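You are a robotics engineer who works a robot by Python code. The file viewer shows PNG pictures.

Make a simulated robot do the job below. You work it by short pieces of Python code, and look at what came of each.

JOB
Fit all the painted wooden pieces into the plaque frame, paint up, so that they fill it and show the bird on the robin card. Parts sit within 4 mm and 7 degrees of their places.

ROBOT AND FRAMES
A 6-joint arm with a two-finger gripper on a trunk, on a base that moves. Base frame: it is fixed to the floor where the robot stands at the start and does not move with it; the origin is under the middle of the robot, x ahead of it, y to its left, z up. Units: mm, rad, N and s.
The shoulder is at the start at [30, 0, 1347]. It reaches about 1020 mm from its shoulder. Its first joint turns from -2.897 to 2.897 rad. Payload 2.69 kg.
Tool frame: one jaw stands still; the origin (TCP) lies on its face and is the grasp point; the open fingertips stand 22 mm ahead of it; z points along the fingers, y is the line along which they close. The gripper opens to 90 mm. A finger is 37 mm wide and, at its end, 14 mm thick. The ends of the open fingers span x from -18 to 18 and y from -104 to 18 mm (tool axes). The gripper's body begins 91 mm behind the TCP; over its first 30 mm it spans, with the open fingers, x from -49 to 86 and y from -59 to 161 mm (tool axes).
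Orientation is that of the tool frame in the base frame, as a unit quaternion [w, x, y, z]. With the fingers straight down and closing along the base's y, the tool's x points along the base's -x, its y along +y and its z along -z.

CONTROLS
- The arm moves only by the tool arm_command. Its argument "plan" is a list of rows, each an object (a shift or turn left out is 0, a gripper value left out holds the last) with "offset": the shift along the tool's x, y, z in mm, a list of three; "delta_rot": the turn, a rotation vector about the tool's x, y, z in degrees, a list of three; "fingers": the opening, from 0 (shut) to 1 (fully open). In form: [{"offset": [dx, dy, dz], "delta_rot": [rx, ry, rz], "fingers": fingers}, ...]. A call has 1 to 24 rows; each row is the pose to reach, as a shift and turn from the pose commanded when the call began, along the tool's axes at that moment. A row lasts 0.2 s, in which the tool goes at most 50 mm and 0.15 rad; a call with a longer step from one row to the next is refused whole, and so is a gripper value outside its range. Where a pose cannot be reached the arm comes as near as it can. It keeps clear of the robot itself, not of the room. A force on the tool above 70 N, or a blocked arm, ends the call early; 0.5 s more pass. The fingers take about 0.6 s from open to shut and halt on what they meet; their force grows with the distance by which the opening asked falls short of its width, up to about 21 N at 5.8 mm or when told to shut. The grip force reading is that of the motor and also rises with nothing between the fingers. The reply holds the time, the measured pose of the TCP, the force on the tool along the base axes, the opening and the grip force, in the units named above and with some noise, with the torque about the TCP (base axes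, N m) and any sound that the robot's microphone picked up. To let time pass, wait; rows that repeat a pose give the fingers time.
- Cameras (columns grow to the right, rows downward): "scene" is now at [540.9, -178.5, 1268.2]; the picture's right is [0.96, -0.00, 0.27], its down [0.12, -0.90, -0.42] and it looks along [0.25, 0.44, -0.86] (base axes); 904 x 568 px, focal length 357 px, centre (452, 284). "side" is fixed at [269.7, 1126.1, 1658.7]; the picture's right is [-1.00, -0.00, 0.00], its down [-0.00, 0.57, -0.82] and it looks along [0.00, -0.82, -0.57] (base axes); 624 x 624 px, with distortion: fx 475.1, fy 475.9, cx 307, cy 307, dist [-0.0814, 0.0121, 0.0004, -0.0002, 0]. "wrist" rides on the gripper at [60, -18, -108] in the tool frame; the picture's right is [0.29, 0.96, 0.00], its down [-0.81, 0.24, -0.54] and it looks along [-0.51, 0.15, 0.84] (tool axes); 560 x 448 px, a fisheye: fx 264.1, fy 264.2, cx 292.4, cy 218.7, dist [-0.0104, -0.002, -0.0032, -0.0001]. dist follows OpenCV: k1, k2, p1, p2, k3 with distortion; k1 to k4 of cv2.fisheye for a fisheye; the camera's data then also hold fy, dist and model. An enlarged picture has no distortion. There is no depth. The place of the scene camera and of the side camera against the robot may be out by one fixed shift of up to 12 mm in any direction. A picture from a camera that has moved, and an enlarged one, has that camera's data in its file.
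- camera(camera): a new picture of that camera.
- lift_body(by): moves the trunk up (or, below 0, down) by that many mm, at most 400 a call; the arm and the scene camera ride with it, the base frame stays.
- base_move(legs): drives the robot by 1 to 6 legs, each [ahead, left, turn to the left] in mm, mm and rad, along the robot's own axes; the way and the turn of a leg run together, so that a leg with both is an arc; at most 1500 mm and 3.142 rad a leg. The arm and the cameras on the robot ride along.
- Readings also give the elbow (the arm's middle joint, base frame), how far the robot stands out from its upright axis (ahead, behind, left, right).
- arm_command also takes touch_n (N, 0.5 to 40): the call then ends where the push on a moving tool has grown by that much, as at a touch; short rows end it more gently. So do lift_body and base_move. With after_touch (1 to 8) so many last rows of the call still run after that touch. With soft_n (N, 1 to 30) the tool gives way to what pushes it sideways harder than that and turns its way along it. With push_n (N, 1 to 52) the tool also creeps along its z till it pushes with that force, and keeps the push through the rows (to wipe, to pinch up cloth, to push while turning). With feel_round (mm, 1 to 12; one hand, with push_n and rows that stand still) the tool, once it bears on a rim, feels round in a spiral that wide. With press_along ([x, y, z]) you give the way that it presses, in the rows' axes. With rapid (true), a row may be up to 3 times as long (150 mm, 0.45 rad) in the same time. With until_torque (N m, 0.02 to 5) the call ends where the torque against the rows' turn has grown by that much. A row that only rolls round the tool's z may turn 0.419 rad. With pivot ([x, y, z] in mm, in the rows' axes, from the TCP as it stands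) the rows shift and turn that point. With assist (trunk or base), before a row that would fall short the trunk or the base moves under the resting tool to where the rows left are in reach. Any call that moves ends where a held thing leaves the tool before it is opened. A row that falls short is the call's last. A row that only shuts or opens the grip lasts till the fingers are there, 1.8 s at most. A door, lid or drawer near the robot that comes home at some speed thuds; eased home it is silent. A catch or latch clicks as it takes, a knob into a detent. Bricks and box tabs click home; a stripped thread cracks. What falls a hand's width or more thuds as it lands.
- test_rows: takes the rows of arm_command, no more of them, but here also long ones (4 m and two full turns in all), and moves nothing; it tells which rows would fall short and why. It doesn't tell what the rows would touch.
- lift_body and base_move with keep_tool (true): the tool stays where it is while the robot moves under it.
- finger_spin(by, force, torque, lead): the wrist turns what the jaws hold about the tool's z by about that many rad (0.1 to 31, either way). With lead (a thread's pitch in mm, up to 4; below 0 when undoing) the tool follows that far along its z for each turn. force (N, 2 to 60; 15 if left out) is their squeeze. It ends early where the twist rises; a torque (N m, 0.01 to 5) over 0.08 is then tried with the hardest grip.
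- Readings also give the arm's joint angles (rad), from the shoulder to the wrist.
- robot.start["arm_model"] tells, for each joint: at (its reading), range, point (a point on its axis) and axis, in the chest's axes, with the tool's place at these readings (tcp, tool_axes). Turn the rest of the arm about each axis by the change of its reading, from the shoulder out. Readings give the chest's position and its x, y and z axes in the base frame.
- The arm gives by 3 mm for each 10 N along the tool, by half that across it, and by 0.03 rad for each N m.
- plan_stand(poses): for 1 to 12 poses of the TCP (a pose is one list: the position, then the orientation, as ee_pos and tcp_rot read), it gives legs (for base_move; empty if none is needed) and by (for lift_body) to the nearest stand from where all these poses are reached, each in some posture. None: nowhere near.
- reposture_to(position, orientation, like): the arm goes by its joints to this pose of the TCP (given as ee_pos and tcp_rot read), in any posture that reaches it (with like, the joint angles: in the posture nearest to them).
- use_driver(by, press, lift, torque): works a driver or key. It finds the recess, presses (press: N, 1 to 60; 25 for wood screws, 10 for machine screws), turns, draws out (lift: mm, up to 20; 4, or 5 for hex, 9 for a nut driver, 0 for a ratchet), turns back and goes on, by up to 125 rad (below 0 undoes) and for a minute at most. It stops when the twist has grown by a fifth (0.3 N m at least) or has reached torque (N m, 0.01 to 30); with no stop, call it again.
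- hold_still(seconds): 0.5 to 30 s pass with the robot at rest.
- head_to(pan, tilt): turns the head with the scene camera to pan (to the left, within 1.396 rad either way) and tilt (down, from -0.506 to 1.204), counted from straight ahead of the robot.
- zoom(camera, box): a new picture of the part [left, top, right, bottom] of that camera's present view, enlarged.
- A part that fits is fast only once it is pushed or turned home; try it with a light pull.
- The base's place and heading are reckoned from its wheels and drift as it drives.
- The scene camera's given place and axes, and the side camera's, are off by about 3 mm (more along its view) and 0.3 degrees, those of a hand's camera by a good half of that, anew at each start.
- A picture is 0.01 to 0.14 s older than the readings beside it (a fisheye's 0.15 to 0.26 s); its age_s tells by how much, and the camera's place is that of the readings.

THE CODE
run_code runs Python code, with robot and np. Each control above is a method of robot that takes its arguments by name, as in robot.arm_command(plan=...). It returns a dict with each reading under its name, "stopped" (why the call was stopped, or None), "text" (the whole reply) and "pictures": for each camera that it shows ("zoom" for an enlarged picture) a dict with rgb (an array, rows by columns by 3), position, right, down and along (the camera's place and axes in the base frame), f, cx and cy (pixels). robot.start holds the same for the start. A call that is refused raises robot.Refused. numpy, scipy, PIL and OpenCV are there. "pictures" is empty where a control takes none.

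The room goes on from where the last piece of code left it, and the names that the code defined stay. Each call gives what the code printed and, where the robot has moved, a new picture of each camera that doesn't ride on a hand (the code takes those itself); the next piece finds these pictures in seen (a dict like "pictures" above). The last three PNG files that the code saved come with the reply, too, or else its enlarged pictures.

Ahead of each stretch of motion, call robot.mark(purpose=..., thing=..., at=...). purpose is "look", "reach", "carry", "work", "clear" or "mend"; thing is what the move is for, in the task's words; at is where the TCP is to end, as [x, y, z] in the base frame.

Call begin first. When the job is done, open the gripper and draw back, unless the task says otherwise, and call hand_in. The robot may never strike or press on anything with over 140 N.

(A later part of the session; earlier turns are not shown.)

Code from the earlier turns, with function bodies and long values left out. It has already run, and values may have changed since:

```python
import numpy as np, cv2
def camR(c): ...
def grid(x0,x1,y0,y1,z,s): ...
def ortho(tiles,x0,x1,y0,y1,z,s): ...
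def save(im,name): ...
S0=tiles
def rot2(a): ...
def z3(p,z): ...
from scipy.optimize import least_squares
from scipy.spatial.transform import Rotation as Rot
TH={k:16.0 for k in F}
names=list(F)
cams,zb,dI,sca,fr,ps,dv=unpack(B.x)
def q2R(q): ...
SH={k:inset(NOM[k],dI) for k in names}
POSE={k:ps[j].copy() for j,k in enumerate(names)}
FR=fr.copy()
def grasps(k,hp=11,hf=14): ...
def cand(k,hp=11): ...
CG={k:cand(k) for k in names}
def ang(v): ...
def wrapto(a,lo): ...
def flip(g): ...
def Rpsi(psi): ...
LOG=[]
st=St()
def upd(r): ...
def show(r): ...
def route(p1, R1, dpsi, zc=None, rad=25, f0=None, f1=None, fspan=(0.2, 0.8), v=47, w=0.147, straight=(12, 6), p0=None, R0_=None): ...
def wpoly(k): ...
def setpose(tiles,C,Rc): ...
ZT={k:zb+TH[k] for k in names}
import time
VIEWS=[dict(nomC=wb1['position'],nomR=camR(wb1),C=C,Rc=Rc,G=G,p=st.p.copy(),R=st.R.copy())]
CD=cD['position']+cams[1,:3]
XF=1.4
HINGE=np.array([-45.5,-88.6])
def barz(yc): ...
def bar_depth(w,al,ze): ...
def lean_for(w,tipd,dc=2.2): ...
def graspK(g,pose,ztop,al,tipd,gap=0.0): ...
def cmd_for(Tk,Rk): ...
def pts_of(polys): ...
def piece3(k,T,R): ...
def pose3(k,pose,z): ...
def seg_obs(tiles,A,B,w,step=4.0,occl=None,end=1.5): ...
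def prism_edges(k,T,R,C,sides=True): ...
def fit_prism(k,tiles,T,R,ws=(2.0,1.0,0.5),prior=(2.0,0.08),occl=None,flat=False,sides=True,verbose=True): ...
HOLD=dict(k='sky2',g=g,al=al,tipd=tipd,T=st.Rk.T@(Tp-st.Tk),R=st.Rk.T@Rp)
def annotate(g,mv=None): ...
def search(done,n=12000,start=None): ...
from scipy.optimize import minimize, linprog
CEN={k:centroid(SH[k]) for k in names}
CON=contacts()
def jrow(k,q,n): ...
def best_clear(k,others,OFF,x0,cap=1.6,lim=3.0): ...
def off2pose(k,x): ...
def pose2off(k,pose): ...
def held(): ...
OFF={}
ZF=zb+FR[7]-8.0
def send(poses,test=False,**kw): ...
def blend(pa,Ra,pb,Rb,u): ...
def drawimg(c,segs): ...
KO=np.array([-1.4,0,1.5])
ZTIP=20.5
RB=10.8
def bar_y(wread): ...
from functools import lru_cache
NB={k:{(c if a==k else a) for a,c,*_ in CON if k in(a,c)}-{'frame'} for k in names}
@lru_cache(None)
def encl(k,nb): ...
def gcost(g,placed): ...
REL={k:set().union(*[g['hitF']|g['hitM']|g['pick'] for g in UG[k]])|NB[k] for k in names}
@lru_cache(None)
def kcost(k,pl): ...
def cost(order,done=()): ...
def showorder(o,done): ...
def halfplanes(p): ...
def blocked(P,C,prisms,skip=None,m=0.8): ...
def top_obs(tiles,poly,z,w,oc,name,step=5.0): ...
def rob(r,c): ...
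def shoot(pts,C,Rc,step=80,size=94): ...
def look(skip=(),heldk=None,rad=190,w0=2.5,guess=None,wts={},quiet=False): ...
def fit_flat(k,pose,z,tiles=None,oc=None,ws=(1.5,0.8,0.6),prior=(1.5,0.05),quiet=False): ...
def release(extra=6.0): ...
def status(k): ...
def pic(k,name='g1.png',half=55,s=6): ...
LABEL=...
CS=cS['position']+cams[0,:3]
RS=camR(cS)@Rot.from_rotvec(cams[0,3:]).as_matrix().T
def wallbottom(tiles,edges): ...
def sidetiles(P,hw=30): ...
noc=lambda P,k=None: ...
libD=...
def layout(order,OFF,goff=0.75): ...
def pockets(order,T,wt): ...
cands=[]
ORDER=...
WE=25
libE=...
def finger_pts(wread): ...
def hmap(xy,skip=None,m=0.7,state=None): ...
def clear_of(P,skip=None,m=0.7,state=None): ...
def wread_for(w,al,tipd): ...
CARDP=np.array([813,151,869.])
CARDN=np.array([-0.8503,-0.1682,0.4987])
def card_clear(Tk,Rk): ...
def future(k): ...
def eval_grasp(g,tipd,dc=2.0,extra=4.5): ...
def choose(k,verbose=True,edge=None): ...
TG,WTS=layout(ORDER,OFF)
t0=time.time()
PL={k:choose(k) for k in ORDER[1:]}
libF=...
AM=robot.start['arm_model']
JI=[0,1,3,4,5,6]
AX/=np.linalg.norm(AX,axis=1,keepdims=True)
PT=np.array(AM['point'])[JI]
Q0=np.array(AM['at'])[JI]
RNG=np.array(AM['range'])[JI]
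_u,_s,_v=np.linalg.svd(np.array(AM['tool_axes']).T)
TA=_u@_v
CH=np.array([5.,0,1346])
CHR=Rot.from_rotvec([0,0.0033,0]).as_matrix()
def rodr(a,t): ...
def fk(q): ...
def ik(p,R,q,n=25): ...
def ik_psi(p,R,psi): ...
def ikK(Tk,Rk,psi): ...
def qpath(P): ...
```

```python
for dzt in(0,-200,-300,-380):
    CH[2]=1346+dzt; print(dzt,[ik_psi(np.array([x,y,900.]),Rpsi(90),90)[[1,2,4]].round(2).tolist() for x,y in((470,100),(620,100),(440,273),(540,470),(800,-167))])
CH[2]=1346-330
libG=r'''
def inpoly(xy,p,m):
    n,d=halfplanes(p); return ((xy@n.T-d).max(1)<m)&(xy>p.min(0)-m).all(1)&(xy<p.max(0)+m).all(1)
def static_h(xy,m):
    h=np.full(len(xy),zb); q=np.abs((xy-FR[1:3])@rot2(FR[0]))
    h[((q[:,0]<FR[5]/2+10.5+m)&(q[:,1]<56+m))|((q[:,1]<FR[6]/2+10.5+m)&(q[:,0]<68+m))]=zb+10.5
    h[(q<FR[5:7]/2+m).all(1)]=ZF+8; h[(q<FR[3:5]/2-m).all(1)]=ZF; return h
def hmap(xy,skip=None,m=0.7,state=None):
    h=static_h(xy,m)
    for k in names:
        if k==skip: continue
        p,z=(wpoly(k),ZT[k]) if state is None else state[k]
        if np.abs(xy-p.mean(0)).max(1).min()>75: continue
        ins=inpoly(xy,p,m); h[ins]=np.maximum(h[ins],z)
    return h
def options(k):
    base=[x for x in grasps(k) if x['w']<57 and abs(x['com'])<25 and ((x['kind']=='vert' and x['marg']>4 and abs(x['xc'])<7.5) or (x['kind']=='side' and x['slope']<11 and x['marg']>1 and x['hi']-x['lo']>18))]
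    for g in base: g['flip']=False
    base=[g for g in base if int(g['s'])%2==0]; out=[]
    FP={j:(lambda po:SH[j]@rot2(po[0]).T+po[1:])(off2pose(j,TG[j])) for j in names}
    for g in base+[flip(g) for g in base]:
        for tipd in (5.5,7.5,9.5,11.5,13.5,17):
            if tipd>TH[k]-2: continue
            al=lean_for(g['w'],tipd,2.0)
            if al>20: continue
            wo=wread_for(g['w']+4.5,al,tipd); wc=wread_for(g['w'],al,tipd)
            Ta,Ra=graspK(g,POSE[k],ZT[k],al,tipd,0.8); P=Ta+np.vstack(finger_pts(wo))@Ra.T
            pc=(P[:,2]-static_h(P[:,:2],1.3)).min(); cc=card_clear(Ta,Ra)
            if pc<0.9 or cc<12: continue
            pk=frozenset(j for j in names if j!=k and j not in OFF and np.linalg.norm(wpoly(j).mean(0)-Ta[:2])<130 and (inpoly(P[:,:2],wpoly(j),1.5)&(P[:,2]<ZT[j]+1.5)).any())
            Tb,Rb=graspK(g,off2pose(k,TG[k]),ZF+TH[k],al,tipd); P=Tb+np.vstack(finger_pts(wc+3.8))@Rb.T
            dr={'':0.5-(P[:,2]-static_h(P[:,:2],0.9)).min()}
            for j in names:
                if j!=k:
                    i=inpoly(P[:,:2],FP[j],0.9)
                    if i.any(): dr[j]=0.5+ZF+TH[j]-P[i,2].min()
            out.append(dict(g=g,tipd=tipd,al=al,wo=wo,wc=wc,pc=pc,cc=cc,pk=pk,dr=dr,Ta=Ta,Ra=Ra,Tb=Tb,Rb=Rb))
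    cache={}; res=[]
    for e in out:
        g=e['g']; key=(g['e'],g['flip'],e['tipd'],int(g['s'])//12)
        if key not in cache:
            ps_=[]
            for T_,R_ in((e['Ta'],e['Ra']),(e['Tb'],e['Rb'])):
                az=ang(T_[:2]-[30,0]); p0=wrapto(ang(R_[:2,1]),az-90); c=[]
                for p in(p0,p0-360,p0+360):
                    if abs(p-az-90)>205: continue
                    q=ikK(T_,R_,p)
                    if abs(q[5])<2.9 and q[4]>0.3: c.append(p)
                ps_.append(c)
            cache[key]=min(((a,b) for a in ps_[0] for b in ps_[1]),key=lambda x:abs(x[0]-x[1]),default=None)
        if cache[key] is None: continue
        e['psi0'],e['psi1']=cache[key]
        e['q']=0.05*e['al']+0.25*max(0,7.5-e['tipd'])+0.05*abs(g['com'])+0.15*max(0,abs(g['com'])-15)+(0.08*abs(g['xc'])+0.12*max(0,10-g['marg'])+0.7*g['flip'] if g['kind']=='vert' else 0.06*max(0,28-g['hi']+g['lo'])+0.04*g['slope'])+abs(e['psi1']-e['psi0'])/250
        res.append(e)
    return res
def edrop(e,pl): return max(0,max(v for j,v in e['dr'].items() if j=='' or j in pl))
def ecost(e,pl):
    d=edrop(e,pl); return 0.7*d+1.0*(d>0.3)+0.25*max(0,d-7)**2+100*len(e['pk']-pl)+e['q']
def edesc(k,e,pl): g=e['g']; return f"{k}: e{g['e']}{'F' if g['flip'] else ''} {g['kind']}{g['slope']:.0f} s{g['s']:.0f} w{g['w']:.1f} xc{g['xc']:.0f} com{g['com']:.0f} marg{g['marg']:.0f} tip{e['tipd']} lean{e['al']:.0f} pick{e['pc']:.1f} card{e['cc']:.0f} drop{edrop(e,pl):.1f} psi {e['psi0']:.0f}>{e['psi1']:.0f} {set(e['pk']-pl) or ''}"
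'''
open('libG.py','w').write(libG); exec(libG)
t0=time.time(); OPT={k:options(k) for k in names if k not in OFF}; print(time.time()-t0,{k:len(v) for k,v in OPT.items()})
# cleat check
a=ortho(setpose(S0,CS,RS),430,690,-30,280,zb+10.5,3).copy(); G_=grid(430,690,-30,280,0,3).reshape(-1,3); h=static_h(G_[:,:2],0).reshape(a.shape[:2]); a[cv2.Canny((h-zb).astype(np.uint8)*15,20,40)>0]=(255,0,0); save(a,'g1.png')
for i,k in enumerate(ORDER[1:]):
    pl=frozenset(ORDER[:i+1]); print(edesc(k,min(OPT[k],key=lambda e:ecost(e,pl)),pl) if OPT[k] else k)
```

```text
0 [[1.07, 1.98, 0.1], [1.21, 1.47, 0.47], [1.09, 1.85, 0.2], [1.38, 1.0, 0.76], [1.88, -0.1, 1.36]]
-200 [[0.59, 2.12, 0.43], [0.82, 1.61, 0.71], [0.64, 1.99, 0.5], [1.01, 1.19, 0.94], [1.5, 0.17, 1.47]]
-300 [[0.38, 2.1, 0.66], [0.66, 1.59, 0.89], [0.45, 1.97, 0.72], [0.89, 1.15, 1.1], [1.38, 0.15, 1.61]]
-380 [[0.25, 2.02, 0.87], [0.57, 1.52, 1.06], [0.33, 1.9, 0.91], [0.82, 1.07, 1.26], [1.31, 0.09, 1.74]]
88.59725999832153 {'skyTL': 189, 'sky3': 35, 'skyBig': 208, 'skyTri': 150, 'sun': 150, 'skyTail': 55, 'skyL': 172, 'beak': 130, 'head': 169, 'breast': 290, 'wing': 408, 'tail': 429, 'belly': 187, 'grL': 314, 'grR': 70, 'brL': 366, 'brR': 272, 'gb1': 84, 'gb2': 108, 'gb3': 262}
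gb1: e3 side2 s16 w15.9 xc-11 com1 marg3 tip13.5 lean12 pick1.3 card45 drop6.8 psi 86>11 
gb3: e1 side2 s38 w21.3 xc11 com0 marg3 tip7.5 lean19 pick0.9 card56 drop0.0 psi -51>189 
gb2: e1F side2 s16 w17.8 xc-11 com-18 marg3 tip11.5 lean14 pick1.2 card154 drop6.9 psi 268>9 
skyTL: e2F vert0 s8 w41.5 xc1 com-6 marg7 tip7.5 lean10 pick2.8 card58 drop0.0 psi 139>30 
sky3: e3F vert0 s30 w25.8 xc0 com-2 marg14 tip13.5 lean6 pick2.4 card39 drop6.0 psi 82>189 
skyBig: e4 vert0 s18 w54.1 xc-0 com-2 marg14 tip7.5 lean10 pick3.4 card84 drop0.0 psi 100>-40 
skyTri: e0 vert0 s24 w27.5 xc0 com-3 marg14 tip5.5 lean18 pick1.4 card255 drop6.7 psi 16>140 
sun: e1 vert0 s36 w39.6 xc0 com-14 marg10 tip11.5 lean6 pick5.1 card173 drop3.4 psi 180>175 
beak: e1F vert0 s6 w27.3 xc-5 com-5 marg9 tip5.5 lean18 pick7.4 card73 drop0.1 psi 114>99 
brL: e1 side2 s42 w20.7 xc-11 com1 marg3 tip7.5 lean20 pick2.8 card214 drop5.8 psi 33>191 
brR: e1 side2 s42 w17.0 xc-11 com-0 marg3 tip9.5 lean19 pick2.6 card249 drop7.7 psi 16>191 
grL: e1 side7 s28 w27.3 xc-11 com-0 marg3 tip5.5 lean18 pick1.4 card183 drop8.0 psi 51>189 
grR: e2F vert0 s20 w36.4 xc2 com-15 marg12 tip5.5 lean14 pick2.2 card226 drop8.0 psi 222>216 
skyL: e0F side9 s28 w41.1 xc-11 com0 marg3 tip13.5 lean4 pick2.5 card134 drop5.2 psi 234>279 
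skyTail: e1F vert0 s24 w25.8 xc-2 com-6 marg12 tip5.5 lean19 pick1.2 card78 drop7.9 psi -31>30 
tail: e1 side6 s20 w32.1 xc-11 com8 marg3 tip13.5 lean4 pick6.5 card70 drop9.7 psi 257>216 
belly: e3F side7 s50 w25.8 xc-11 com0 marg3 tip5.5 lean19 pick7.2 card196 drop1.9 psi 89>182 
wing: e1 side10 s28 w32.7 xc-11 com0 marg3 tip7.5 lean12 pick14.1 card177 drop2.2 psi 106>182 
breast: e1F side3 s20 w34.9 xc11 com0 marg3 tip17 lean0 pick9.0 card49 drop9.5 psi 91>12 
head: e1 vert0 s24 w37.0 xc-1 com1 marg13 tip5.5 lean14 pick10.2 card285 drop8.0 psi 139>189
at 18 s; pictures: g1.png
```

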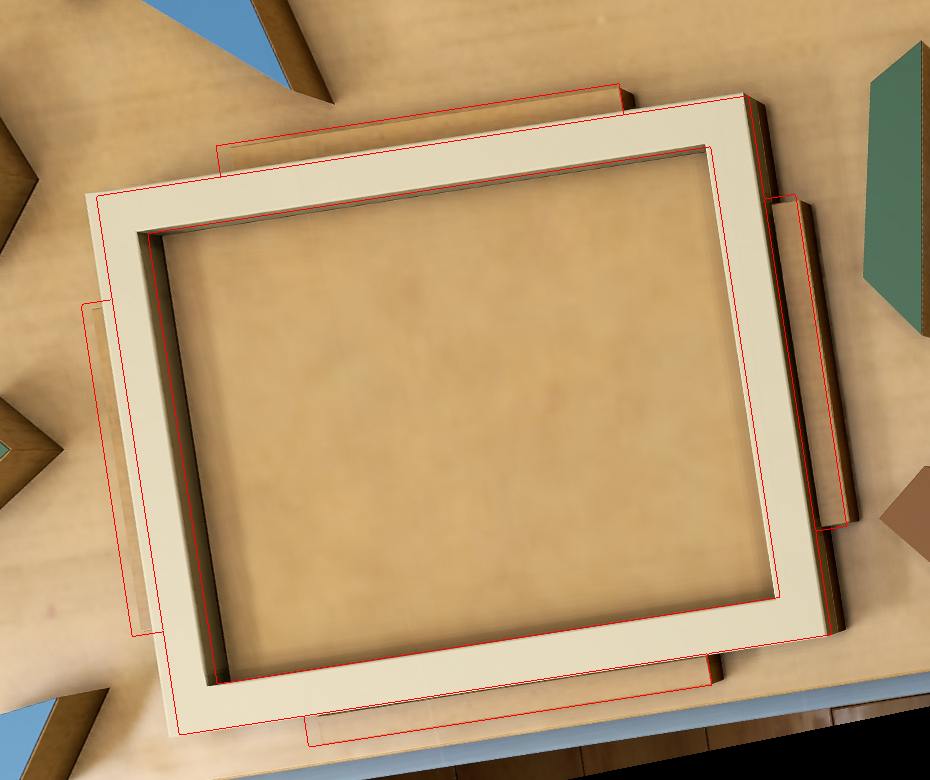

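```python
CH[:]=[5+55,0,1346-350]
libF=libF.replace("az=np.arctan2(p[1],p[0]-30); q,_=ik(p,Rpsi(psi),[-az,1.1,1.5,0,0.55,","az=np.arctan2(p[1],p[0]-CH[0]-25); q,_=ik(p,Rpsi(psi),[-az,0.7,1.4,0,1.0,").replace("CH=np.array([5.,0,1346])","CH=np.array([60.,0,996])"); exec(libF)
libG=libG.replace("az=ang(T_[:2]-[30,0])","az=ang(T_[:2]-[CH[0]+30,0])").replace("and q[4]>0.3:","and 0.3<q[4]<1.9 and 0.35<q[2]<2.45:"); exec(libG)
OPT={k:options(k) for k in names if k not in OFF}; print({k:len(v) for k,v in OPT.items()})
def prep():
    global REL
    REL={k:set().union(*[set(e['dr'])|e['pk'] for e in OPT[k]])|NB[k] for k in OPT}
@lru_cache(None)
def kcost(k,pl):
    e=min(OPT[k],key=lambda e:ecost(e,pl)); c=encl(k,frozenset(pl&NB[k]))
    return ecost(e,pl)+WE*max(0,1.5-c),e,c
prep()
def showorder(o,done):
    pl=set(done); c,out=cost(o,done); print(round(c,1))
    for k,e,cl in out: print('  ',edesc(k,e,pl),'c%.1f'%cl); pl.add(k)
WE=22; kcost.cache_clear(); t0=time.time()
best=[search(['sky2'],n=9000,start=list(ORDER[1:])) for _ in range(2)]; print(time.time()-t0,[round(b[0],1) for b in best],cost(ORDER[1:],['sky2'])[0])
o=min(best)[1]; showorder(o,['sky2']); T_,wt=layout(['sky2']+o,OFF); print(pockets(['sky2']+o,T_,wt))
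```

```text
{'skyTL': 189, 'sky3': 35, 'skyBig': 208, 'skyTri': 150, 'sun': 150, 'skyTail': 55, 'skyL': 183, 'beak': 146, 'head': 172, 'breast': 297, 'wing': 408, 'tail': 429, 'belly': 198, 'grL': 314, 'grR': 70, 'brL': 366, 'brR': 272, 'gb1': 84, 'gb2': 108, 'gb3': 262}
5.592058181762695 [np.float64(197.1), np.float64(194.7)] 202.04537117109612
194.7
   gb3: e1 side2 s38 w21.3 xc11 com0 marg3 tip7.5 lean19 pick0.9 card56 drop0.0 psi -51>189  c2.0
   sky3: e3F vert0 s30 w25.8 xc0 com-2 marg14 tip13.5 lean6 pick2.4 card39 drop6.0 psi 82>189  c2.0
   skyTri: e2 vert0 s12 w29.4 xc-1 com4 marg11 tip7.5 lean14 pick1.9 card278 drop0.0 psi 245>9  c2.0
   skyTL: e2F vert0 s8 w41.5 xc1 com-6 marg7 tip7.5 lean10 pick2.8 card58 drop0.0 psi 139>30  c1.4
   gb1: e1 side2 s30 w16.1 xc11 com-5 marg3 tip11.5 lean16 pick0.9 card35 drop3.7 psi 264>189  c2.0
   skyBig: e4 vert0 s18 w54.1 xc-0 com-2 marg14 tip5.5 lean11 pick3.3 card85 drop6.0 psi 100>-40  c2.0
   gb2: e1F side2 s16 w17.8 xc-11 com-18 marg3 tip11.5 lean14 pick1.2 card154 drop6.9 psi 268>9  c2.0
   head: e1F vert0 s24 w37.0 xc1 com-1 marg13 tip7.5 lean11 pick10.5 card269 drop0.0 psi -41>9  c2.0
   brL: e1 side2 s42 w20.7 xc-11 com1 marg3 tip7.5 lean20 pick2.8 card214 drop5.8 psi 33>191  c2.0
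   grL: e1 side7 s28 w27.3 xc-11 com-0 marg3 tip5.5 lean18 pick1.4 card183 drop8.0 psi 51>189  c2.0
   beak: e1 vert0 s10 w27.3 xc1 com1 marg11 tip5.5 lean18 pick7.4 card63 drop8.0 psi 294>279  c2.0
   skyL: e2 vert0 s12 w41.5 xc0 com14 marg12 tip5.5 lean13 pick2.6 card127 drop6.0 psi 243>288  c0.6
   brR: e1 side2 s42 w17.0 xc-11 com-0 marg3 tip9.5 lean19 pick2.6 card249 drop7.7 psi 16>191  c2.0
   breast: e0 vert0 s14 w51.5 xc-6 com6 marg8 tip7.5 lean10 pick13.3 card66 drop4.0 psi 187>108  c2.0
   grR: e2F vert0 s20 w36.4 xc2 com-15 marg12 tip5.5 lean14 pick2.2 card226 drop8.0 psi 222>216  c2.0
   sun: e1F vert0 s30 w39.6 xc-6 com8 marg8 tip9.5 lean8 pick4.9 card96 drop0.0 psi -0>-5  c1.3
   skyTail: e1F vert0 s24 w25.8 xc-2 com-6 marg12 tip5.5 lean19 pick1.2 card78 drop7.9 psi -31>30  c2.0
   tail: e1 side6 s20 w32.1 xc-11 com8 marg3 tip13.5 lean4 pick6.5 card70 drop9.7 psi 257>216  c0.8
   wing: e1F side10 s28 w32.7 xc11 com-0 marg3 tip11.5 lean7 pick14.7 card173 drop0.1 psi 286>2  c2.0
   belly: e3 side7 s50 w25.8 xc11 com-0 marg3 tip5.5 lean19 pick7.2 card188 drop11.9 psi 269>2  c0.6
{'skyL': np.float64(1.09), 'tail': np.float64(1.41), 'belly': np.float64(1.09)}
at 18 s; pictures: none, as the robot has not moved
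```

```python
LEN={k:np.linalg.norm(SH[k][:,None]-SH[k][None],axis=2).max() for k in names}
@lru_cache(None)
def kcost(k,pl):
    e=min(OPT[k],key=lambda e:ecost(e,pl)); c=encl(k,frozenset(pl&NB[k]))
    return ecost(e,pl)+WE*max(0,1.5-c)*(0.4+LEN[k]/100),e,c
best=sorted(search(['sky2'],n=40000,start=list(ORDER[1:]) if i%2 else list(o)) for i in range(8)); print([round(b[0],1) for b in best])
seen_=set()
for c,o_ in best:
    if round(c,1) in seen_ or len(seen_)>1: continue
    seen_.add(round(c,1)); showorder(o_,['sky2']); T_,wt=layout(['sky2']+o_,OFF); print(pockets(['sky2']+o_,T_,wt))
```

```text
[np.float64(197.7), np.float64(197.7), np.float64(197.7), np.float64(197.7), np.float64(197.7), np.float64(197.7), np.float64(197.7), np.float64(197.7)]
197.7
   gb3: e1 side2 s38 w21.3 xc11 com0 marg3 tip7.5 lean19 pick0.9 card56 drop0.0 psi -51>189  c2.0
   skyTL: e2F vert0 s8 w41.5 xc1 com-6 marg7 tip7.5 lean10 pick2.8 card58 drop0.0 psi 139>30  c1.4
   gb1: e1 side2 s30 w16.1 xc11 com-5 marg3 tip11.5 lean16 pick0.9 card35 drop3.7 psi 264>189  c2.0
   gb2: e1F side2 s16 w17.8 xc-11 com-18 marg3 tip11.5 lean14 pick1.2 card154 drop6.9 psi 268>9  c2.0
   brL: e1 side2 s42 w20.7 xc-11 com1 marg3 tip7.5 lean20 pick2.8 card214 drop5.8 psi 33>191  c2.0
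   skyTri: e2 vert0 s12 w29.4 xc-1 com4 marg11 tip7.5 lean14 pick1.9 card278 drop0.0 psi 245>9  c2.0
   brR: e1 side2 s42 w17.0 xc-11 com-0 marg3 tip9.5 lean19 pick2.6 card249 drop7.7 psi 16>191  c2.0
   grR: e2F vert0 s20 w36.4 xc2 com-15 marg12 tip5.5 lean14 pick2.2 card226 drop8.0 psi 222>216  c2.0
   sun: e1F vert0 s30 w39.6 xc-6 com8 marg8 tip9.5 lean8 pick4.9 card96 drop0.0 psi -0>-5  c1.3
   tail: e3F side6 s48 w32.7 xc-11 com13 marg3 tip7.5 lean12 pick6.2 card70 drop5.3 psi 251>210  c2.0
   sky3: e3F vert0 s30 w25.8 xc0 com-2 marg14 tip13.5 lean6 pick2.4 card39 drop6.0 psi 82>189  c2.0
   grL: e1 side7 s28 w27.3 xc-11 com-0 marg3 tip5.5 lean18 pick1.4 card183 drop8.0 psi 51>189  c2.0
   skyTail: e1 vert0 s20 w25.8 xc6 com10 marg8 tip9.5 lean12 pick1.8 card83 drop14.4 psi 149>210  c1.8
   belly: e3F side7 s50 w25.8 xc-11 com0 marg3 tip5.5 lean19 pick7.2 card196 drop1.9 psi 89>182  c2.0
   skyBig: e4 vert0 s22 w54.1 xc-4 com-6 marg10 tip5.5 lean11 pick3.3 card89 drop6.0 psi 100>-40  c1.7
   skyL: e0F side9 s28 w41.1 xc-11 com0 marg3 tip13.5 lean4 pick2.5 card134 drop5.2 psi 234>279  c0.6
   wing: e1 side10 s28 w32.7 xc-11 com0 marg3 tip7.5 lean12 pick14.1 card177 drop2.2 psi 106>182  c1.0
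   beak: e1F vert0 s6 w27.3 xc-5 com-5 marg9 tip5.5 lean18 pick7.4 card73 drop0.1 psi 114>99  c2.0
   breast: e1F side3 s20 w34.9 xc11 com0 marg3 tip17 lean0 pick9.0 card49 drop9.5 psi 91>12  c1.6
   head: e1 vert0 s24 w37.0 xc-1 com1 marg13 tip5.5 lean14 pick10.2 card285 drop8.0 psi 139>189  c0.6
{'skyL': np.float64(1.08), 'wing': np.float64(1.52), 'head': np.float64(1.15)}
at 18 s; pictures: none, as the robot has not moved
```

```python
ORDER='sky2 gb3 skyTL gb1 gb2 brL brR grR skyTri sun sky3 grL skyTail tail belly skyBig skyL wing beak breast head'.split()
showorder(ORDER[1:],['sky2']); TG,WTS=layout(ORDER,OFF); print(pockets(ORDER,TG,WTS))
r=send(route(st.cp+[0,0,70],st.cR,0)); show(r)
robot.mark(purpose='reach',thing=LABEL['gb3'],at=[785,-92,895])
r=robot.lift_body(by=-350,keep_tool=True); upd(r); print(r['text'])
```

```text
200.6
   gb3: e1 side2 s38 w21.3 xc11 com0 marg3 tip7.5 lean19 pick0.9 card56 drop0.0 psi -51>189  c2.0
   skyTL: e2F vert0 s8 w41.5 xc1 com-6 marg7 tip7.5 lean10 pick2.8 card58 drop0.0 psi 139>30  c1.4
   gb1: e1 side2 s30 w16.1 xc11 com-5 marg3 tip11.5 lean16 pick0.9 card35 drop3.7 psi 264>189  c2.0
   gb2: e1F side2 s16 w17.8 xc-11 com-18 marg3 tip11.5 lean14 pick1.2 card154 drop6.9 psi 268>9  c2.0
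   brL: e1 side2 s42 w20.7 xc-11 com1 marg3 tip7.5 lean20 pick2.8 card214 drop5.8 psi 33>191  c2.0
   brR: e1 side2 s42 w17.0 xc-11 com-0 marg3 tip9.5 lean19 pick2.6 card249 drop7.7 psi 16>191  c2.0
   grR: e2F vert0 s20 w36.4 xc2 com-15 marg12 tip5.5 lean14 pick2.2 card226 drop8.0 psi 222>216  c2.0
   skyTri: e2 vert0 s12 w29.4 xc-1 com4 marg11 tip7.5 lean14 pick1.9 card278 drop0.0 psi 245>9  c2.0
   sun: e1F vert0 s30 w39.6 xc-6 com8 marg8 tip9.5 lean8 pick4.9 card96 drop0.0 psi -0>-5  c1.3
   sky3: e3F vert0 s30 w25.8 xc0 com-2 marg14 tip13.5 lean6 pick2.4 card39 drop6.0 psi 82>189  c2.0
   grL: e1 side7 s28 w27.3 xc-11 com-0 marg3 tip5.5 lean18 pick1.4 card183 drop8.0 psi 51>189  c2.0
   skyTail: e1F vert0 s24 w25.8 xc-2 com-6 marg12 tip5.5 lean19 pick1.2 card78 drop7.9 psi -31>30  c2.0
   tail: e1 side6 s20 w32.1 xc-11 com8 marg3 tip13.5 lean4 pick6.5 card70 drop9.7 psi 257>216  c0.8
   belly: e3F side7 s50 w25.8 xc-11 com0 marg3 tip5.5 lean19 pick7.2 card196 drop1.9 psi 89>182  c2.0
   skyBig: e4 vert0 s22 w54.1 xc-4 com-6 marg10 tip5.5 lean11 pick3.3 card89 drop6.0 psi 100>-40  c1.7
   skyL: e0F side9 s28 w41.1 xc-11 com0 marg3 tip13.5 lean4 pick2.5 card134 drop5.2 psi 234>279  c0.6
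   wing: e1 side10 s28 w32.7 xc-11 com0 marg3 tip7.5 lean12 pick14.1 card177 drop2.2 psi 106>182  c1.0
   beak: e1F vert0 s6 w27.3 xc-5 com-5 marg9 tip5.5 lean18 pick7.4 card73 drop0.1 psi 114>99  c2.0
   breast: e1F side3 s20 w34.9 xc11 com0 marg3 tip17 lean0 pick9.0 card49 drop9.5 psi 91>12  c1.6
   head: e1 vert0 s24 w37.0 xc-1 com1 marg13 tip5.5 lean14 pick10.2 card285 drop8.0 psi 139>189  c0.6
{'tail': np.float64(1.4), 'skyL': np.float64(1.09), 'wing': np.float64(1.6), 'head': np.float64(1.08)}
t 19.3 p [612.4, 188.0, 972.7] psi 8.71 tilt [11.01  0.91] w 35.0 ff 0.0 F [-0.2, -0.6, 1.3] stop None
t: 25.0
ee_pos: [612.8, 187.6, 973.1]
tcp_rot: [0.069, 0.649, 0.755, 0.07]
contact_force: [-0.5, -1.0, 0.3]
ft_torque: [0.0, -0.02, 0.02]
width: 35.0
finger_force: 0.1
joint angles: [-0.33, 0.452, 0.0, 1.599, -0.061, 0.899, 1.782]
elbow: [230.5, 69.0, 1347.2]
trunk travel left (down, up): [-66.0, 474.0]
robot x, y, heading: [0.0, -0.9, 0.002]
stands out: [761.0, 270.0, 270.0, 270.0]
chest position: [3.0, 1.2, 997.6]
chest axes: [[1.0, 0.0, -0.003], [0.0, 1.0, -0.0009], [0.003, 0.0009, 1.0]]
head pan, tilt: [-0.278, -0.454]
at 25 s; pictures: scene, side
```

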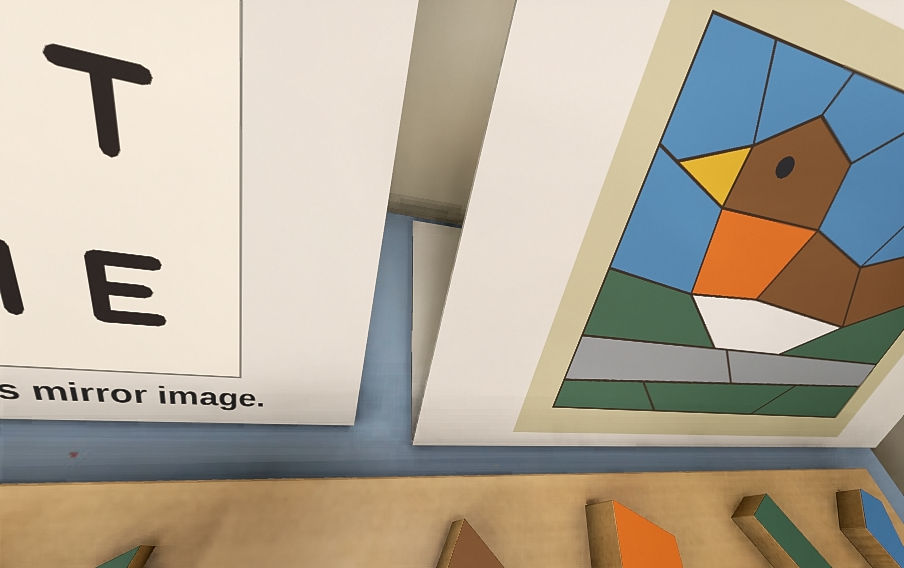

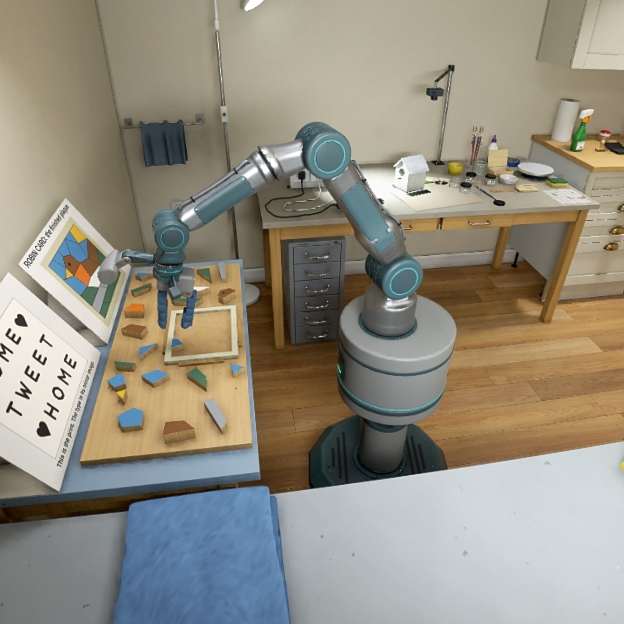

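```python
libH=r'''
def K_of(p,R): Rk=st.dR@R; return p+st.dp+Rk@KO,Rk
def held_body():
    k=HOLD['k']; p=pts_of({0:(SH[k]-CEN[k],-TH[k])}); p=np.vstack([p,p*[.5,.5,1],z3(SH[k]-CEN[k],-TH[k])]); return HOLD['T']+p@HOLD['R'].T
def path_clear(P,heldk,w0,w1,m=4.0):
    body=np.vstack(list(finger_pts(w0))+list(finger_pts(w1))+([held_body()] if heldk else [])); Q=[(st.cp,st.cR,None)]+P; cl=99; cc=999
    for a,b in zip(Q[:-1],Q[1:]):
        for u in np.linspace(0,1,max(2,int(np.linalg.norm(b[0]-a[0])/10)+2))[1:]:
            p,R=blend(a[0],a[1],b[0],b[1],u); Tk,Rk=K_of(p,R); cc=min(cc,card_clear(Tk,Rk))
            d0,d1=np.linalg.norm(p[:2]-st.cp[:2]),np.linalg.norm(p[:2]-P[-1][0][:2])
            if min(d0,d1)>0.3: cl=min(cl,clear_of(Tk+body@Rk.T,heldk,m)+(2 if d1<12 else 0))
    return cl,cc
def travel(p1,R1,psi1,heldk=None,f1=None,need=6.5,dry=False):
    dpsi=psi1-st.psi; w1=st.w if f1 is None else f1*90
    for dz in range(8,120,6):
        zc=max(st.cp[2]+(dz+8 if heldk else dz),p1[2]+dz-4); rad=14 if dz<26 else 22
        for w_,rapid in((0.147,False),(0.2,True),(0.27,True)):
            P=route(p1,R1,dpsi,zc=zc,rad=rad,f0=None if f1 is None else st.w/90,f1=f1,fspan=(0.1,1),v=47 if not rapid else 60,w=w_,straight=(min(zc-st.cp[2]-5,max(12,zc-st.cp[2]-rad)),2))
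            if len(P)<=22: break
        P=[(p,R,None if f is None or abs(f*90-st.w)<0.01 else f) for p,R,f in P]
        cl,cc=path_clear(P,heldk,st.w,w1)
        if cl>=need: break
    qs=qpath(P); lim=np.minimum(qs-RNG[:,0],RNG[:,1]-qs).min(0)
    print(f'travel rows {len(P)} rapid {rapid} dpsi {dpsi:.0f} zc+{zc-st.cp[2]:.0f} clear {cl:.1f} card {cc:.0f} q6min {qs[:,4].min():.2f} lim {lim.min():.2f}')
    if cl<need or cc<8 or lim.min()<0.02: raise RuntimeError('path not clear')
    if dry: return P
    r=send(P+[(P[-1][0],P[-1][1],None)]*2,test=True,**(dict(rapid=True) if rapid else {})); show(r); return r
def pick_option(k):
    pl=frozenset(OFF); e=min(OPT[k],key=lambda e:ecost(e,pl)); print(edesc(k,e,pl)); return e
def reach(k,e,up=5.0):
    Tk,Rk=graspK(e['g'],POSE[k],ZT[k],e['al'],e['tipd'],0.8); Fp,Bp=finger_pts(e['wo'])
    low=(Tk+np.vstack([Fp,Bp])@Rk.T)[:,2].min(); hz=hmap((Tk+np.vstack([Fp,Bp])@Rk.T)[:,:2],None,5).max()
    p1,R1=cmd_for(Tk+[0,0,max(hz,ZT[k])+up-low],Rk)
    robot.mark(purpose='reach',thing=LABEL[k],at=cmd_for(Tk,Rk)[0].round(0).tolist())
    return travel(p1,R1,e['psi0'],f1=e['wo']/90)
def survey(k,w0=4.0):
    look(w0=w0)
    if not st.ok: look(w0=6.0,guess=(st.Tk,st.Rk))
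    if not st.ok: raise RuntimeError('lost')
    po,inf=fit_flat(k,POSE[k],ZT[k])
    if inf is not None and inf['sd'][:2].max()<0.12 and inf['med']<0.12 and np.abs(inf['x'][:2]).max()>0.35: POSE[k]=po; print('  pose updated')
def grasp(k,e,gap=0.8,squeeze=8.0):
    Tk,Rk=graspK(e['g'],POSE[k],ZT[k],e['al'],e['tipd'],gap); p1,R1=cmd_for(Tk,Rk); h=st.cp[2]-p1[2]
    rows=[(p1+[0,0,v],R1,None) for v in(h-1.5,h*0.62,h*0.3,h*0.08,0)]; f=max(0,e['wc']-squeeze)/90
    r=send(rows+[(p1,R1,None)]+[(p1,R1,f)]*3); show(r); print('  expected w %.1f'%e['wc'])
    look(skip=[k],w0=1.5); print('  K err',((st.Tk-Tk)@Rk).round(2),'dz %.2f'%(st.Tk-Tk)[2])
    n=rot2(POSE[k][0])@e['g']['n']; po=POSE[k].copy(); po[1:]+=n*(gap+(st.Tk-Tk)[:2]@n)
    po,inf=fit_flat(k,po,ZT[k]); T,R=pose3(k,po,ZT[k])
    HOLD.clear(); HOLD.update(k=k,e=e,T=st.Rk.T@(T-st.Tk),R=st.Rk.T@R); POSE[k]=po
    T2,R2,i2=fit_prism(k,st.tl,T,R,occl=lambda P:st.oc(P,k),prior=(0.7,0.05),ws=(0.8,0.5)); HOLD['ref']=(st.Rk.T@(T2-st.Tk),st.Rk.T@R2)
    print('  in K',((piece3(k,T,R)-st.Tk)@st.Rk).round(1).tolist())
'''
open('libH.py','w').write(libH); exec(libH)
r=robot.base_move(legs=[[55,0,0]]); upd(r); print(r['text'])
st.cp,st.cR=st.p.copy(),st.R.copy(); st.dp=np.array([4.2,2.3,9.5]); st.dR=np.eye(3); CH[:]=r['chest position']
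e=pick_option('gb3'); reach('gb3',e,up=9); survey('gb3',w0=5); pic('gb3')
```

```text
t: 26.2
ee_pos: [666.2, 187.2, 972.1]
tcp_rot: [0.068, 0.649, 0.755, 0.069]
contact_force: [0.0, 0.7, 1.0]
ft_torque: [0.02, 0.04, 0.01]
width: 35.0
finger_force: 0.0
joint angles: [-0.33, 0.452, 0.0, 1.599, -0.061, 0.899, 1.784]
elbow: [282.4, 70.0, 1348.7]
trunk travel left (down, up): [-68.0, 472.0]
robot x, y, heading: [51.0, -0.5, -0.001]
stands out: [762.0, 270.0, 270.0, 270.0]
chest position: [57.2, 1.1, 999.9]
chest axes: [[1.0, -0.0002, -0.0033], [0.0002, 1.0, -0.0009], [0.0033, 0.0009, 1.0]]
head pan, tilt: [-0.278, -0.454]
gb3: e1 side2 s38 w21.3 xc11 com0 marg3 tip7.5 lean19 pick0.9 card56 drop0.0 psi -51>189 
travel rows 12 rapid False dpsi -60 zc+8 clear 57.4 card 68 q6min 0.90 lim 0.41
t 30.2 p [779.2, -89.5, 922.6] psi -51.22 tilt [ 11.51 -14.65] w 24.9 ff 0.0 F [-0.5, -0.5, -0.2] stop None
look: off guess [-1.59  1.6   1.09] [0.11 0.27 0.27] n 90 med 0.04 sd [0.02 0.03 0.03] nom [2.9 1.9 7.1] {'grR': (11, 0.34)} 
  flat gb3 d [-0.02 -0.07] 0.12deg sd [0.03 0.03] 0.06 {0: (5, 0.03), 1: (15, 0.04), 2: (4, 0.02), 3: (4, -0.03)}
<string>:42: RuntimeWarning: invalid value encountered in cast
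at 30 s; pictures: scene, side, g1.png
```

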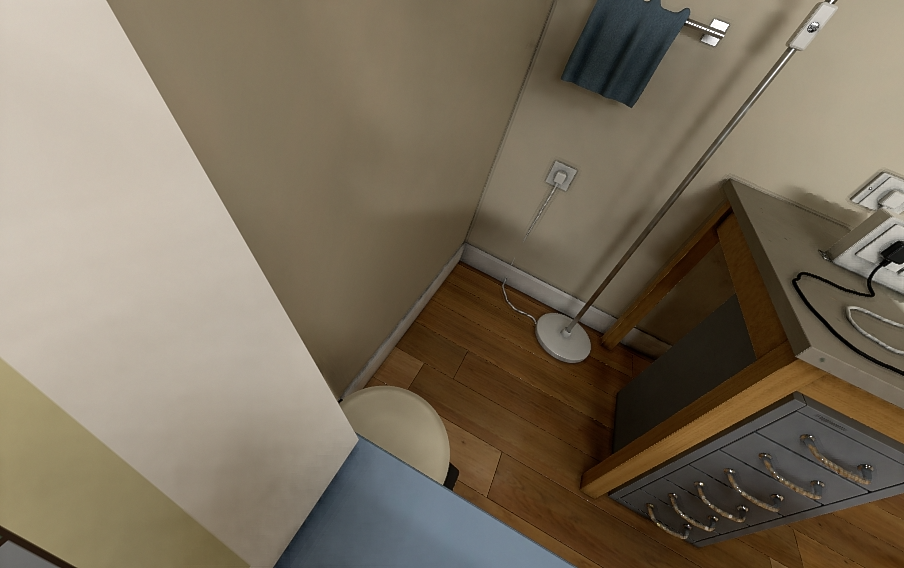

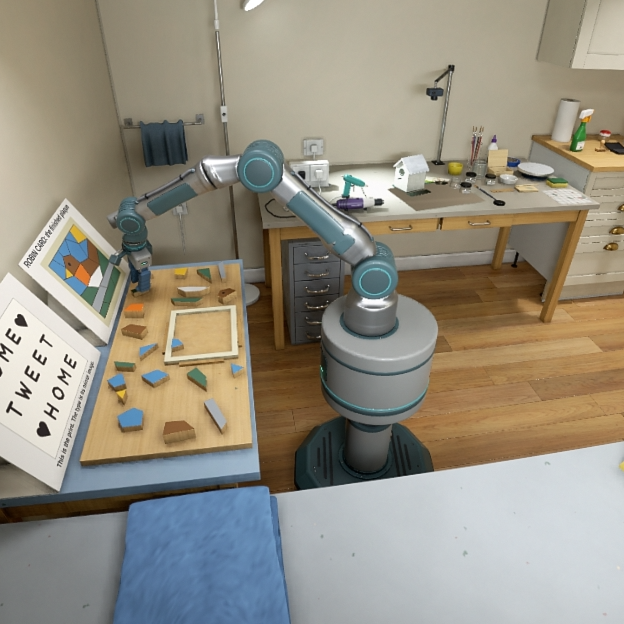

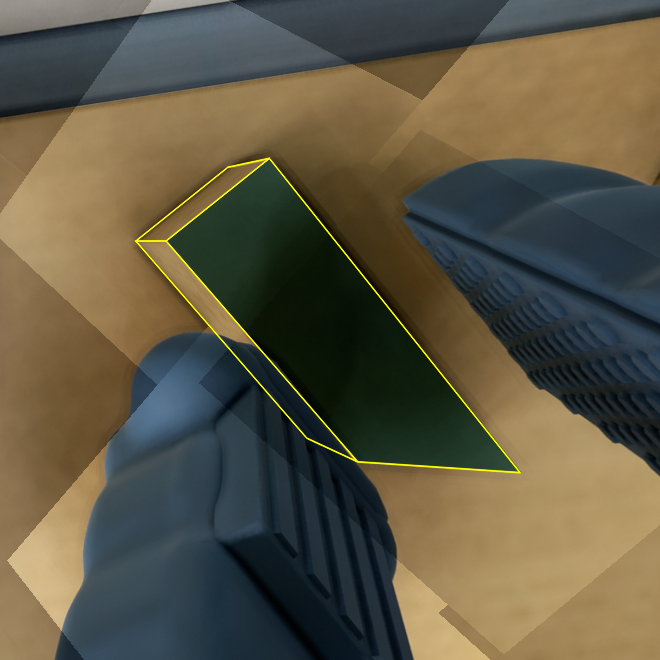

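```python
grasp('gb3',e); pic('gb3')
```

```text
t 32.3 p [780.5, -90.8, 897.8] psi -51.90 tilt [ 11.63 -14.64] w 20.3 ff 17.3 F [-0.1, 0.5, -0.3] stop None
  expected w 20.1
look: off guess [-0.43  1.68  0.03] [ 0.17 -0.07 -0.24] n 45 med 0.04 sd [0.03 0.04 0.05] nom [2.3 2.9 7.6]  
  K err [ 0.71 -1.49 -0.55] dz 0.03
  flat gb3 d [-0.17 -0.47] -1.08deg sd [0.04 0.04] 0.08 {0: (5, 0.18), 1: (4, 0.23), 2: (4, 0.11), 3: (5, -0.01)}
  gb3 d [0.08 0.47 0.93] [0.57 0.55 0.19] sd [0.03 0.08 0.14] [0.24 0.21 0.07] {'t0': (6, 0.0), 't1': (5, 0.01), 't2': (4, 0.0), 'b2': (4, -0.0), 'v2': (3, 0.05), 't3': (6, 0.03), 'b3': (2, -0.02), 'v3': (3, -0.24)}
  in K [[-19.4, -17.6, 6.5], [-37.9, 1.1, 12.8], [29.1, 1.9, 13.3], [29.3, -18.9, 6.2]]
at 32 s; pictures: scene, side, g1.png
```

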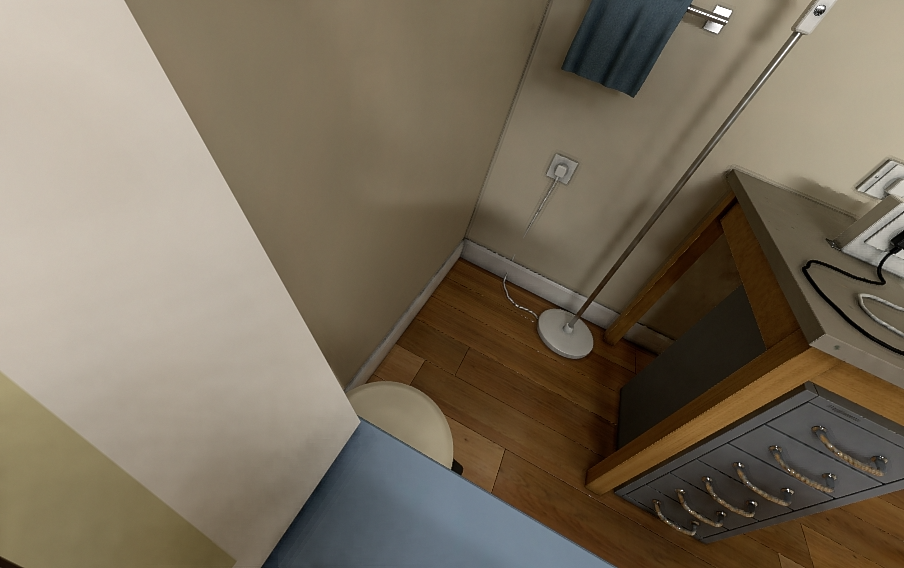

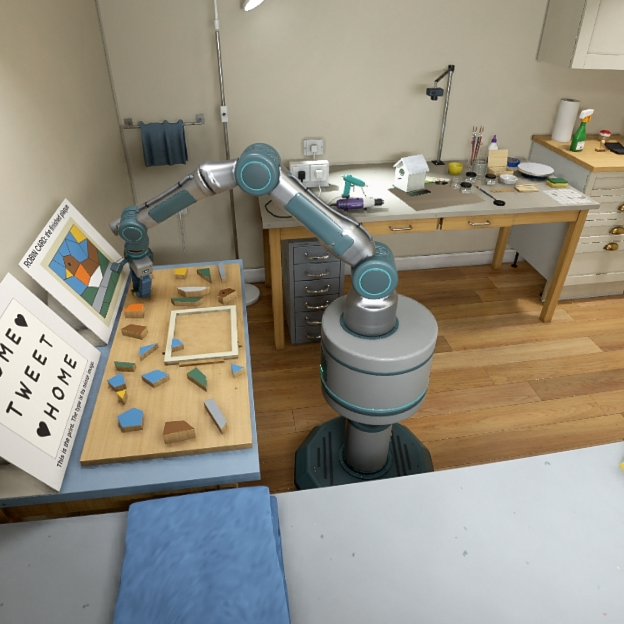

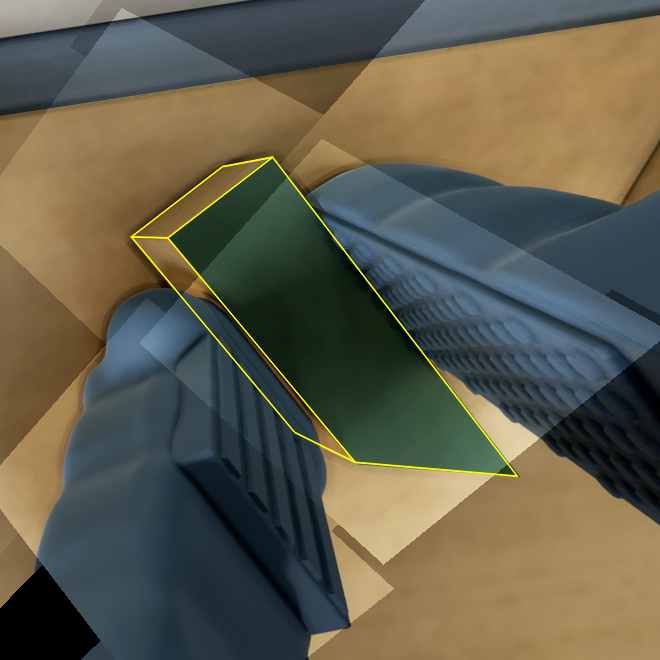

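```python
libI=r'''
def fit6(k,views,T,R,ws=(1.2,0.7,0.5),pT=1.0,pR=(0.05,0.02,0.05),axes=None,quiet=False):
    # views: (tiles, occlusion, use side edges)
    T0,R0_=T.copy(),R.copy(); x=np.zeros(6); p=SH[k]-CEN[k]; N=len(p); top=z3(p,0); pr=np.array([pT]*3+list(pR))
    if axes is None: y=st.Rk[:,1]*[1,1,0]; y/=np.linalg.norm(y); axes=np.stack([np.cross(y,[0,0,-1]),y,[0,0,-1]],1)
    for w in ws:
        A=[];B=[];D=[];Cs=[];W=[];lab=[]
        for vi,(tiles,oc,sides) in enumerate(views):
            C=tiles[0]['position']; Rc=camR(tiles[0]); tl=setpose(tiles,R.T@(C-T),Rc@R)
            o=top_obs(tl,p,0,w if vi==0 else max(w,0.9),lambda P,nm:oc(T+P@R.T,k),k,step=4.0)
            if o is not None:
                for i,d,wt in zip(*o): A.append(top[i]);B.append(top[(i+1)%N]);D.append(d@Rc);Cs.append(C);W.append(wt*(1 if vi==0 else 0.5));lab.append('ws'[vi]+str(i))
            if sides:
                for nm,a,b in prism_edges(k,T,R,C):
                    if nm[0]=='b':
                        for d,s in seg_obs(tiles,T+R@a,T+R@b,w,occl=lambda P:oc(P,k)): A.append(a);B.append(b);D.append(d);Cs.append(C);W.append(6 if vi==0 else 3);lab.append('ws'[vi]+nm)
        if len(A)<5: print('  too few edges',k); return T,R,None
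        A,B,D,Cs,W,lab=map(np.array,(A,B,D,Cs,W,lab))
        def pose(x): return T0+axes@x[:3],Rot.from_rotvec(axes@x[3:]).as_matrix()@R0_
        def f(x):
            T_,R_=pose(x); n=np.cross((B-A)@R_.T,D); n/=np.linalg.norm(n,axis=1,keepdims=True); return ((T_+A@R_.T-Cs)*n).sum(1)
        s=least_squares(lambda x:np.concatenate([rob(f(x)*W,2+4*(w-0.5)),x/pr]),x,x_scale=pr); x=s.x; T,R=pose(x)
    res=f(x); sdv=np.sqrt(np.diag(np.linalg.inv(s.jac.T@s.jac)))
    if not quiet: print('  fit6',k,'d',x[:3].round(2),np.degrees(x[3:]).round(1),'sd',sdv[:3].round(2),np.degrees(sdv[3:]).round(1),{l:(int((lab==l).sum()),round(float(np.median(res[lab==l])),2)) for l in dict.fromkeys(lab.tolist())})
    return T,R,dict(x=x,sd=sdv,med=np.median(np.abs(res)),n=len(res))
def side_view(T,heldk=None,hw=26):
    tl=sidetiles(T,hw); pr={k:(*halfplanes(wpoly(k)),ZT[k]-TH[k],ZT[k]) for k in names if k!=heldk}; pr['rim']=None; del pr['rim']
    Tk,Rk,w=st.Tk.copy(),st.Rk.copy(),st.w; Ck=Rk.T@(CD-Tk)
    def oc(P,skip=None):
        h=blocked(P,CD,pr,skip); Q=(P-Tk)@Rk; d=Ck-Q; d/=np.linalg.norm(d,axis=1,keepdims=True)
        S=Q[:,None]+d[:,None]*np.concatenate([np.arange(0.7,40,1.0),np.arange(40,330,4.)])[None,:,None]; h|=in_hand(S,w).any(1)
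        u=(ZF+8-P[:,2])/(CD[2]-P[:,2]); E=P+(CD-P)*u[:,None]; q=np.abs((E[:,:2]-FR[1:3])@rot2(FR[0])); h|=(u>0)&(q<FR[5:7]/2+1).all(1)&~(q<FR[3:5]/2-1).all(1)
        return h
    return tl,oc,True
def in_hand(Q,wread,m=1.0):
    h=(np.abs(Q[...,0]-XF)<18.5+m)&(Q[...,1]>0.1)&(Q[...,1]<np.where(Q[...,2]<-15,27,19.5)+m)&(Q[...,2]<ZTIP+m)&(Q[...,2]>-95)
    yc=bar_y(wread); zc=barz(yc); h|=np.sqrt(np.maximum(np.abs(Q[...,0]-XF)-13,0)**2+(Q[...,1]-yc)**2+(Q[...,2]-zc)**2)<RB+m
    a=np.arctan2(yc-HINGE[0],zc-HINGE[1])-np.arctan2(-57-HINGE[0],5.5-HINGE[1])
    dy,dz=Q[...,1]-HINGE[0],Q[...,2]-HINGE[1]; y=HINGE[0]+dy*np.cos(a)-dz*np.sin(a); z=HINGE[1]+dy*np.sin(a)+dz*np.cos(a)
    h|=(np.abs(Q[...,0]-XF)<18+m)&(y<-46+m)&(y>-77-m)&(z<3)&(z>-105)
    h|=(Q[...,2]<-88)&(Q[...,2]>-260)&(np.abs(Q[...,0])<50)&(Q[...,1]>-65)&(Q[...,1]<45)
    h|=np.linalg.norm(Q-[-15,122,-122],axis=-1)<62; h|=np.linalg.norm(Q-[68,-18,-118],axis=-1)<28
    return h
'''
open('libI.py','w').write(libI); exec(libI)
for v in VIEWS[-2:]: print((v['p']-v['cp']).round(1),v['cp'].round(1),v['q'])
T,R=held(); sv=side_view(T,'gb3')
T1,R1,i1=fit6('gb3',[(st.tl,st.oc,False)],T,R); T2,R2,i2=fit6('gb3',[(st.tl,st.oc,True)],T,R); T3,R3,i3=fit6('gb3',[(st.tl,st.oc,True),sv],T,R)
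for j in('sky3','breast','sun'): fit6(j,[(st.tl,st.oc,True)],*pose3(j,POSE[j],ZT[j]))
save(drawimg(sv[0][0],[(np.array([T3+R3@a,T3+R3@b]),(255,255,0)) for _,a,b in prism_edges('gb3',T3,R3,CD)]),'g1.png')
print({k:(len(v),np.median(v).round(2)) for k,v in st.res.items()})
```

```text
[1.3 0.5 0.3] [777.9 -90.  922.3] [0.044, 0.698, 0.0, 1.34, -0.319, 0.904, 2.595]
[1.  0.8 0.7] [779.5 -91.6 897.1] [0.045, 0.724, 0.0, 1.363, -0.335, 0.852, 2.627]
  fit6 gb3 d [ 0.29 -0.24 -0.77] [ 0.9 -0.3 -0.1] sd [0.14 0.12 0.31] [0.4 0.3 0.1] {'w0': (5, -0.01), 'w1': (4, 0.01), 'w2': (4, -0.0), 'w3': (6, -0.02)}
  fit6 gb3 d [ 0.33 -0.27 -0.84] [ 0.9 -0.2 -0.1] sd [0.08 0.08 0.2 ] [0.3 0.2 0.1] {'w0': (5, -0.0), 'w1': (4, 0.01), 'w2': (4, -0.0), 'w3': (6, -0.02), 'wb2': (4, 0.02), 'wb3': (2, -0.01)}
  fit6 gb3 d [ 0.36 -0.3  -0.91] [ 0.9 -0.1 -0.1] sd [0.07 0.07 0.17] [0.3 0.2 0.1] {'w0': (5, -0.01), 'w1': (4, 0.01), 'w2': (4, -0.01), 'w3': (6, -0.02), 'wb2': (4, 0.0), 'wb3': (2, -0.02), 's1': (1, 0.27), 's2': (4, 0.08), 's3': (1, -0.2), 'sb2': (3, 0.13)}
  fit6 sky3 d [-0.19  0.05 -0.02] [-0.  -0.4  0.2] sd [0.39 0.72 0.66] [1.5 0.6 1. ] {'w0': (3, -0.0), 'w1': (1, 0.01), 'wb1': (3, -0.02)}
  fit6 breast d [ 0.03  0.05 -0.13] [-0.2 -0.1  0.1] sd [0.03 0.05 0.11] [0.1 0.2 0.1] {'w0': (5, 0.02), 'w1': (8, -0.01), 'w2': (8, 0.0), 'w3': (3, -0.02), 'wb1': (8, -0.01), 'wb2': (8, 0.04)}
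  fit6 sun d [-0.76  0.23  0.39] [-0.1 -0.2 -0.1] sd [0.34 0.11 0.19] [0.1 0.1 0.2] {'w0': (7, 0.01), 'w1': (10, -0.02), 'w2': (7, 0.01), 'w3': (6, 0.01), 'wb0': (7, -0.01), 'wb3': (7, -0.05)}
{'sky3': (3, np.float64(-0.1)), 'sun': (24, np.float64(0.0)), 'breast': (18, np.float64(0.02))}
at 32 s; pictures: g1.png
```

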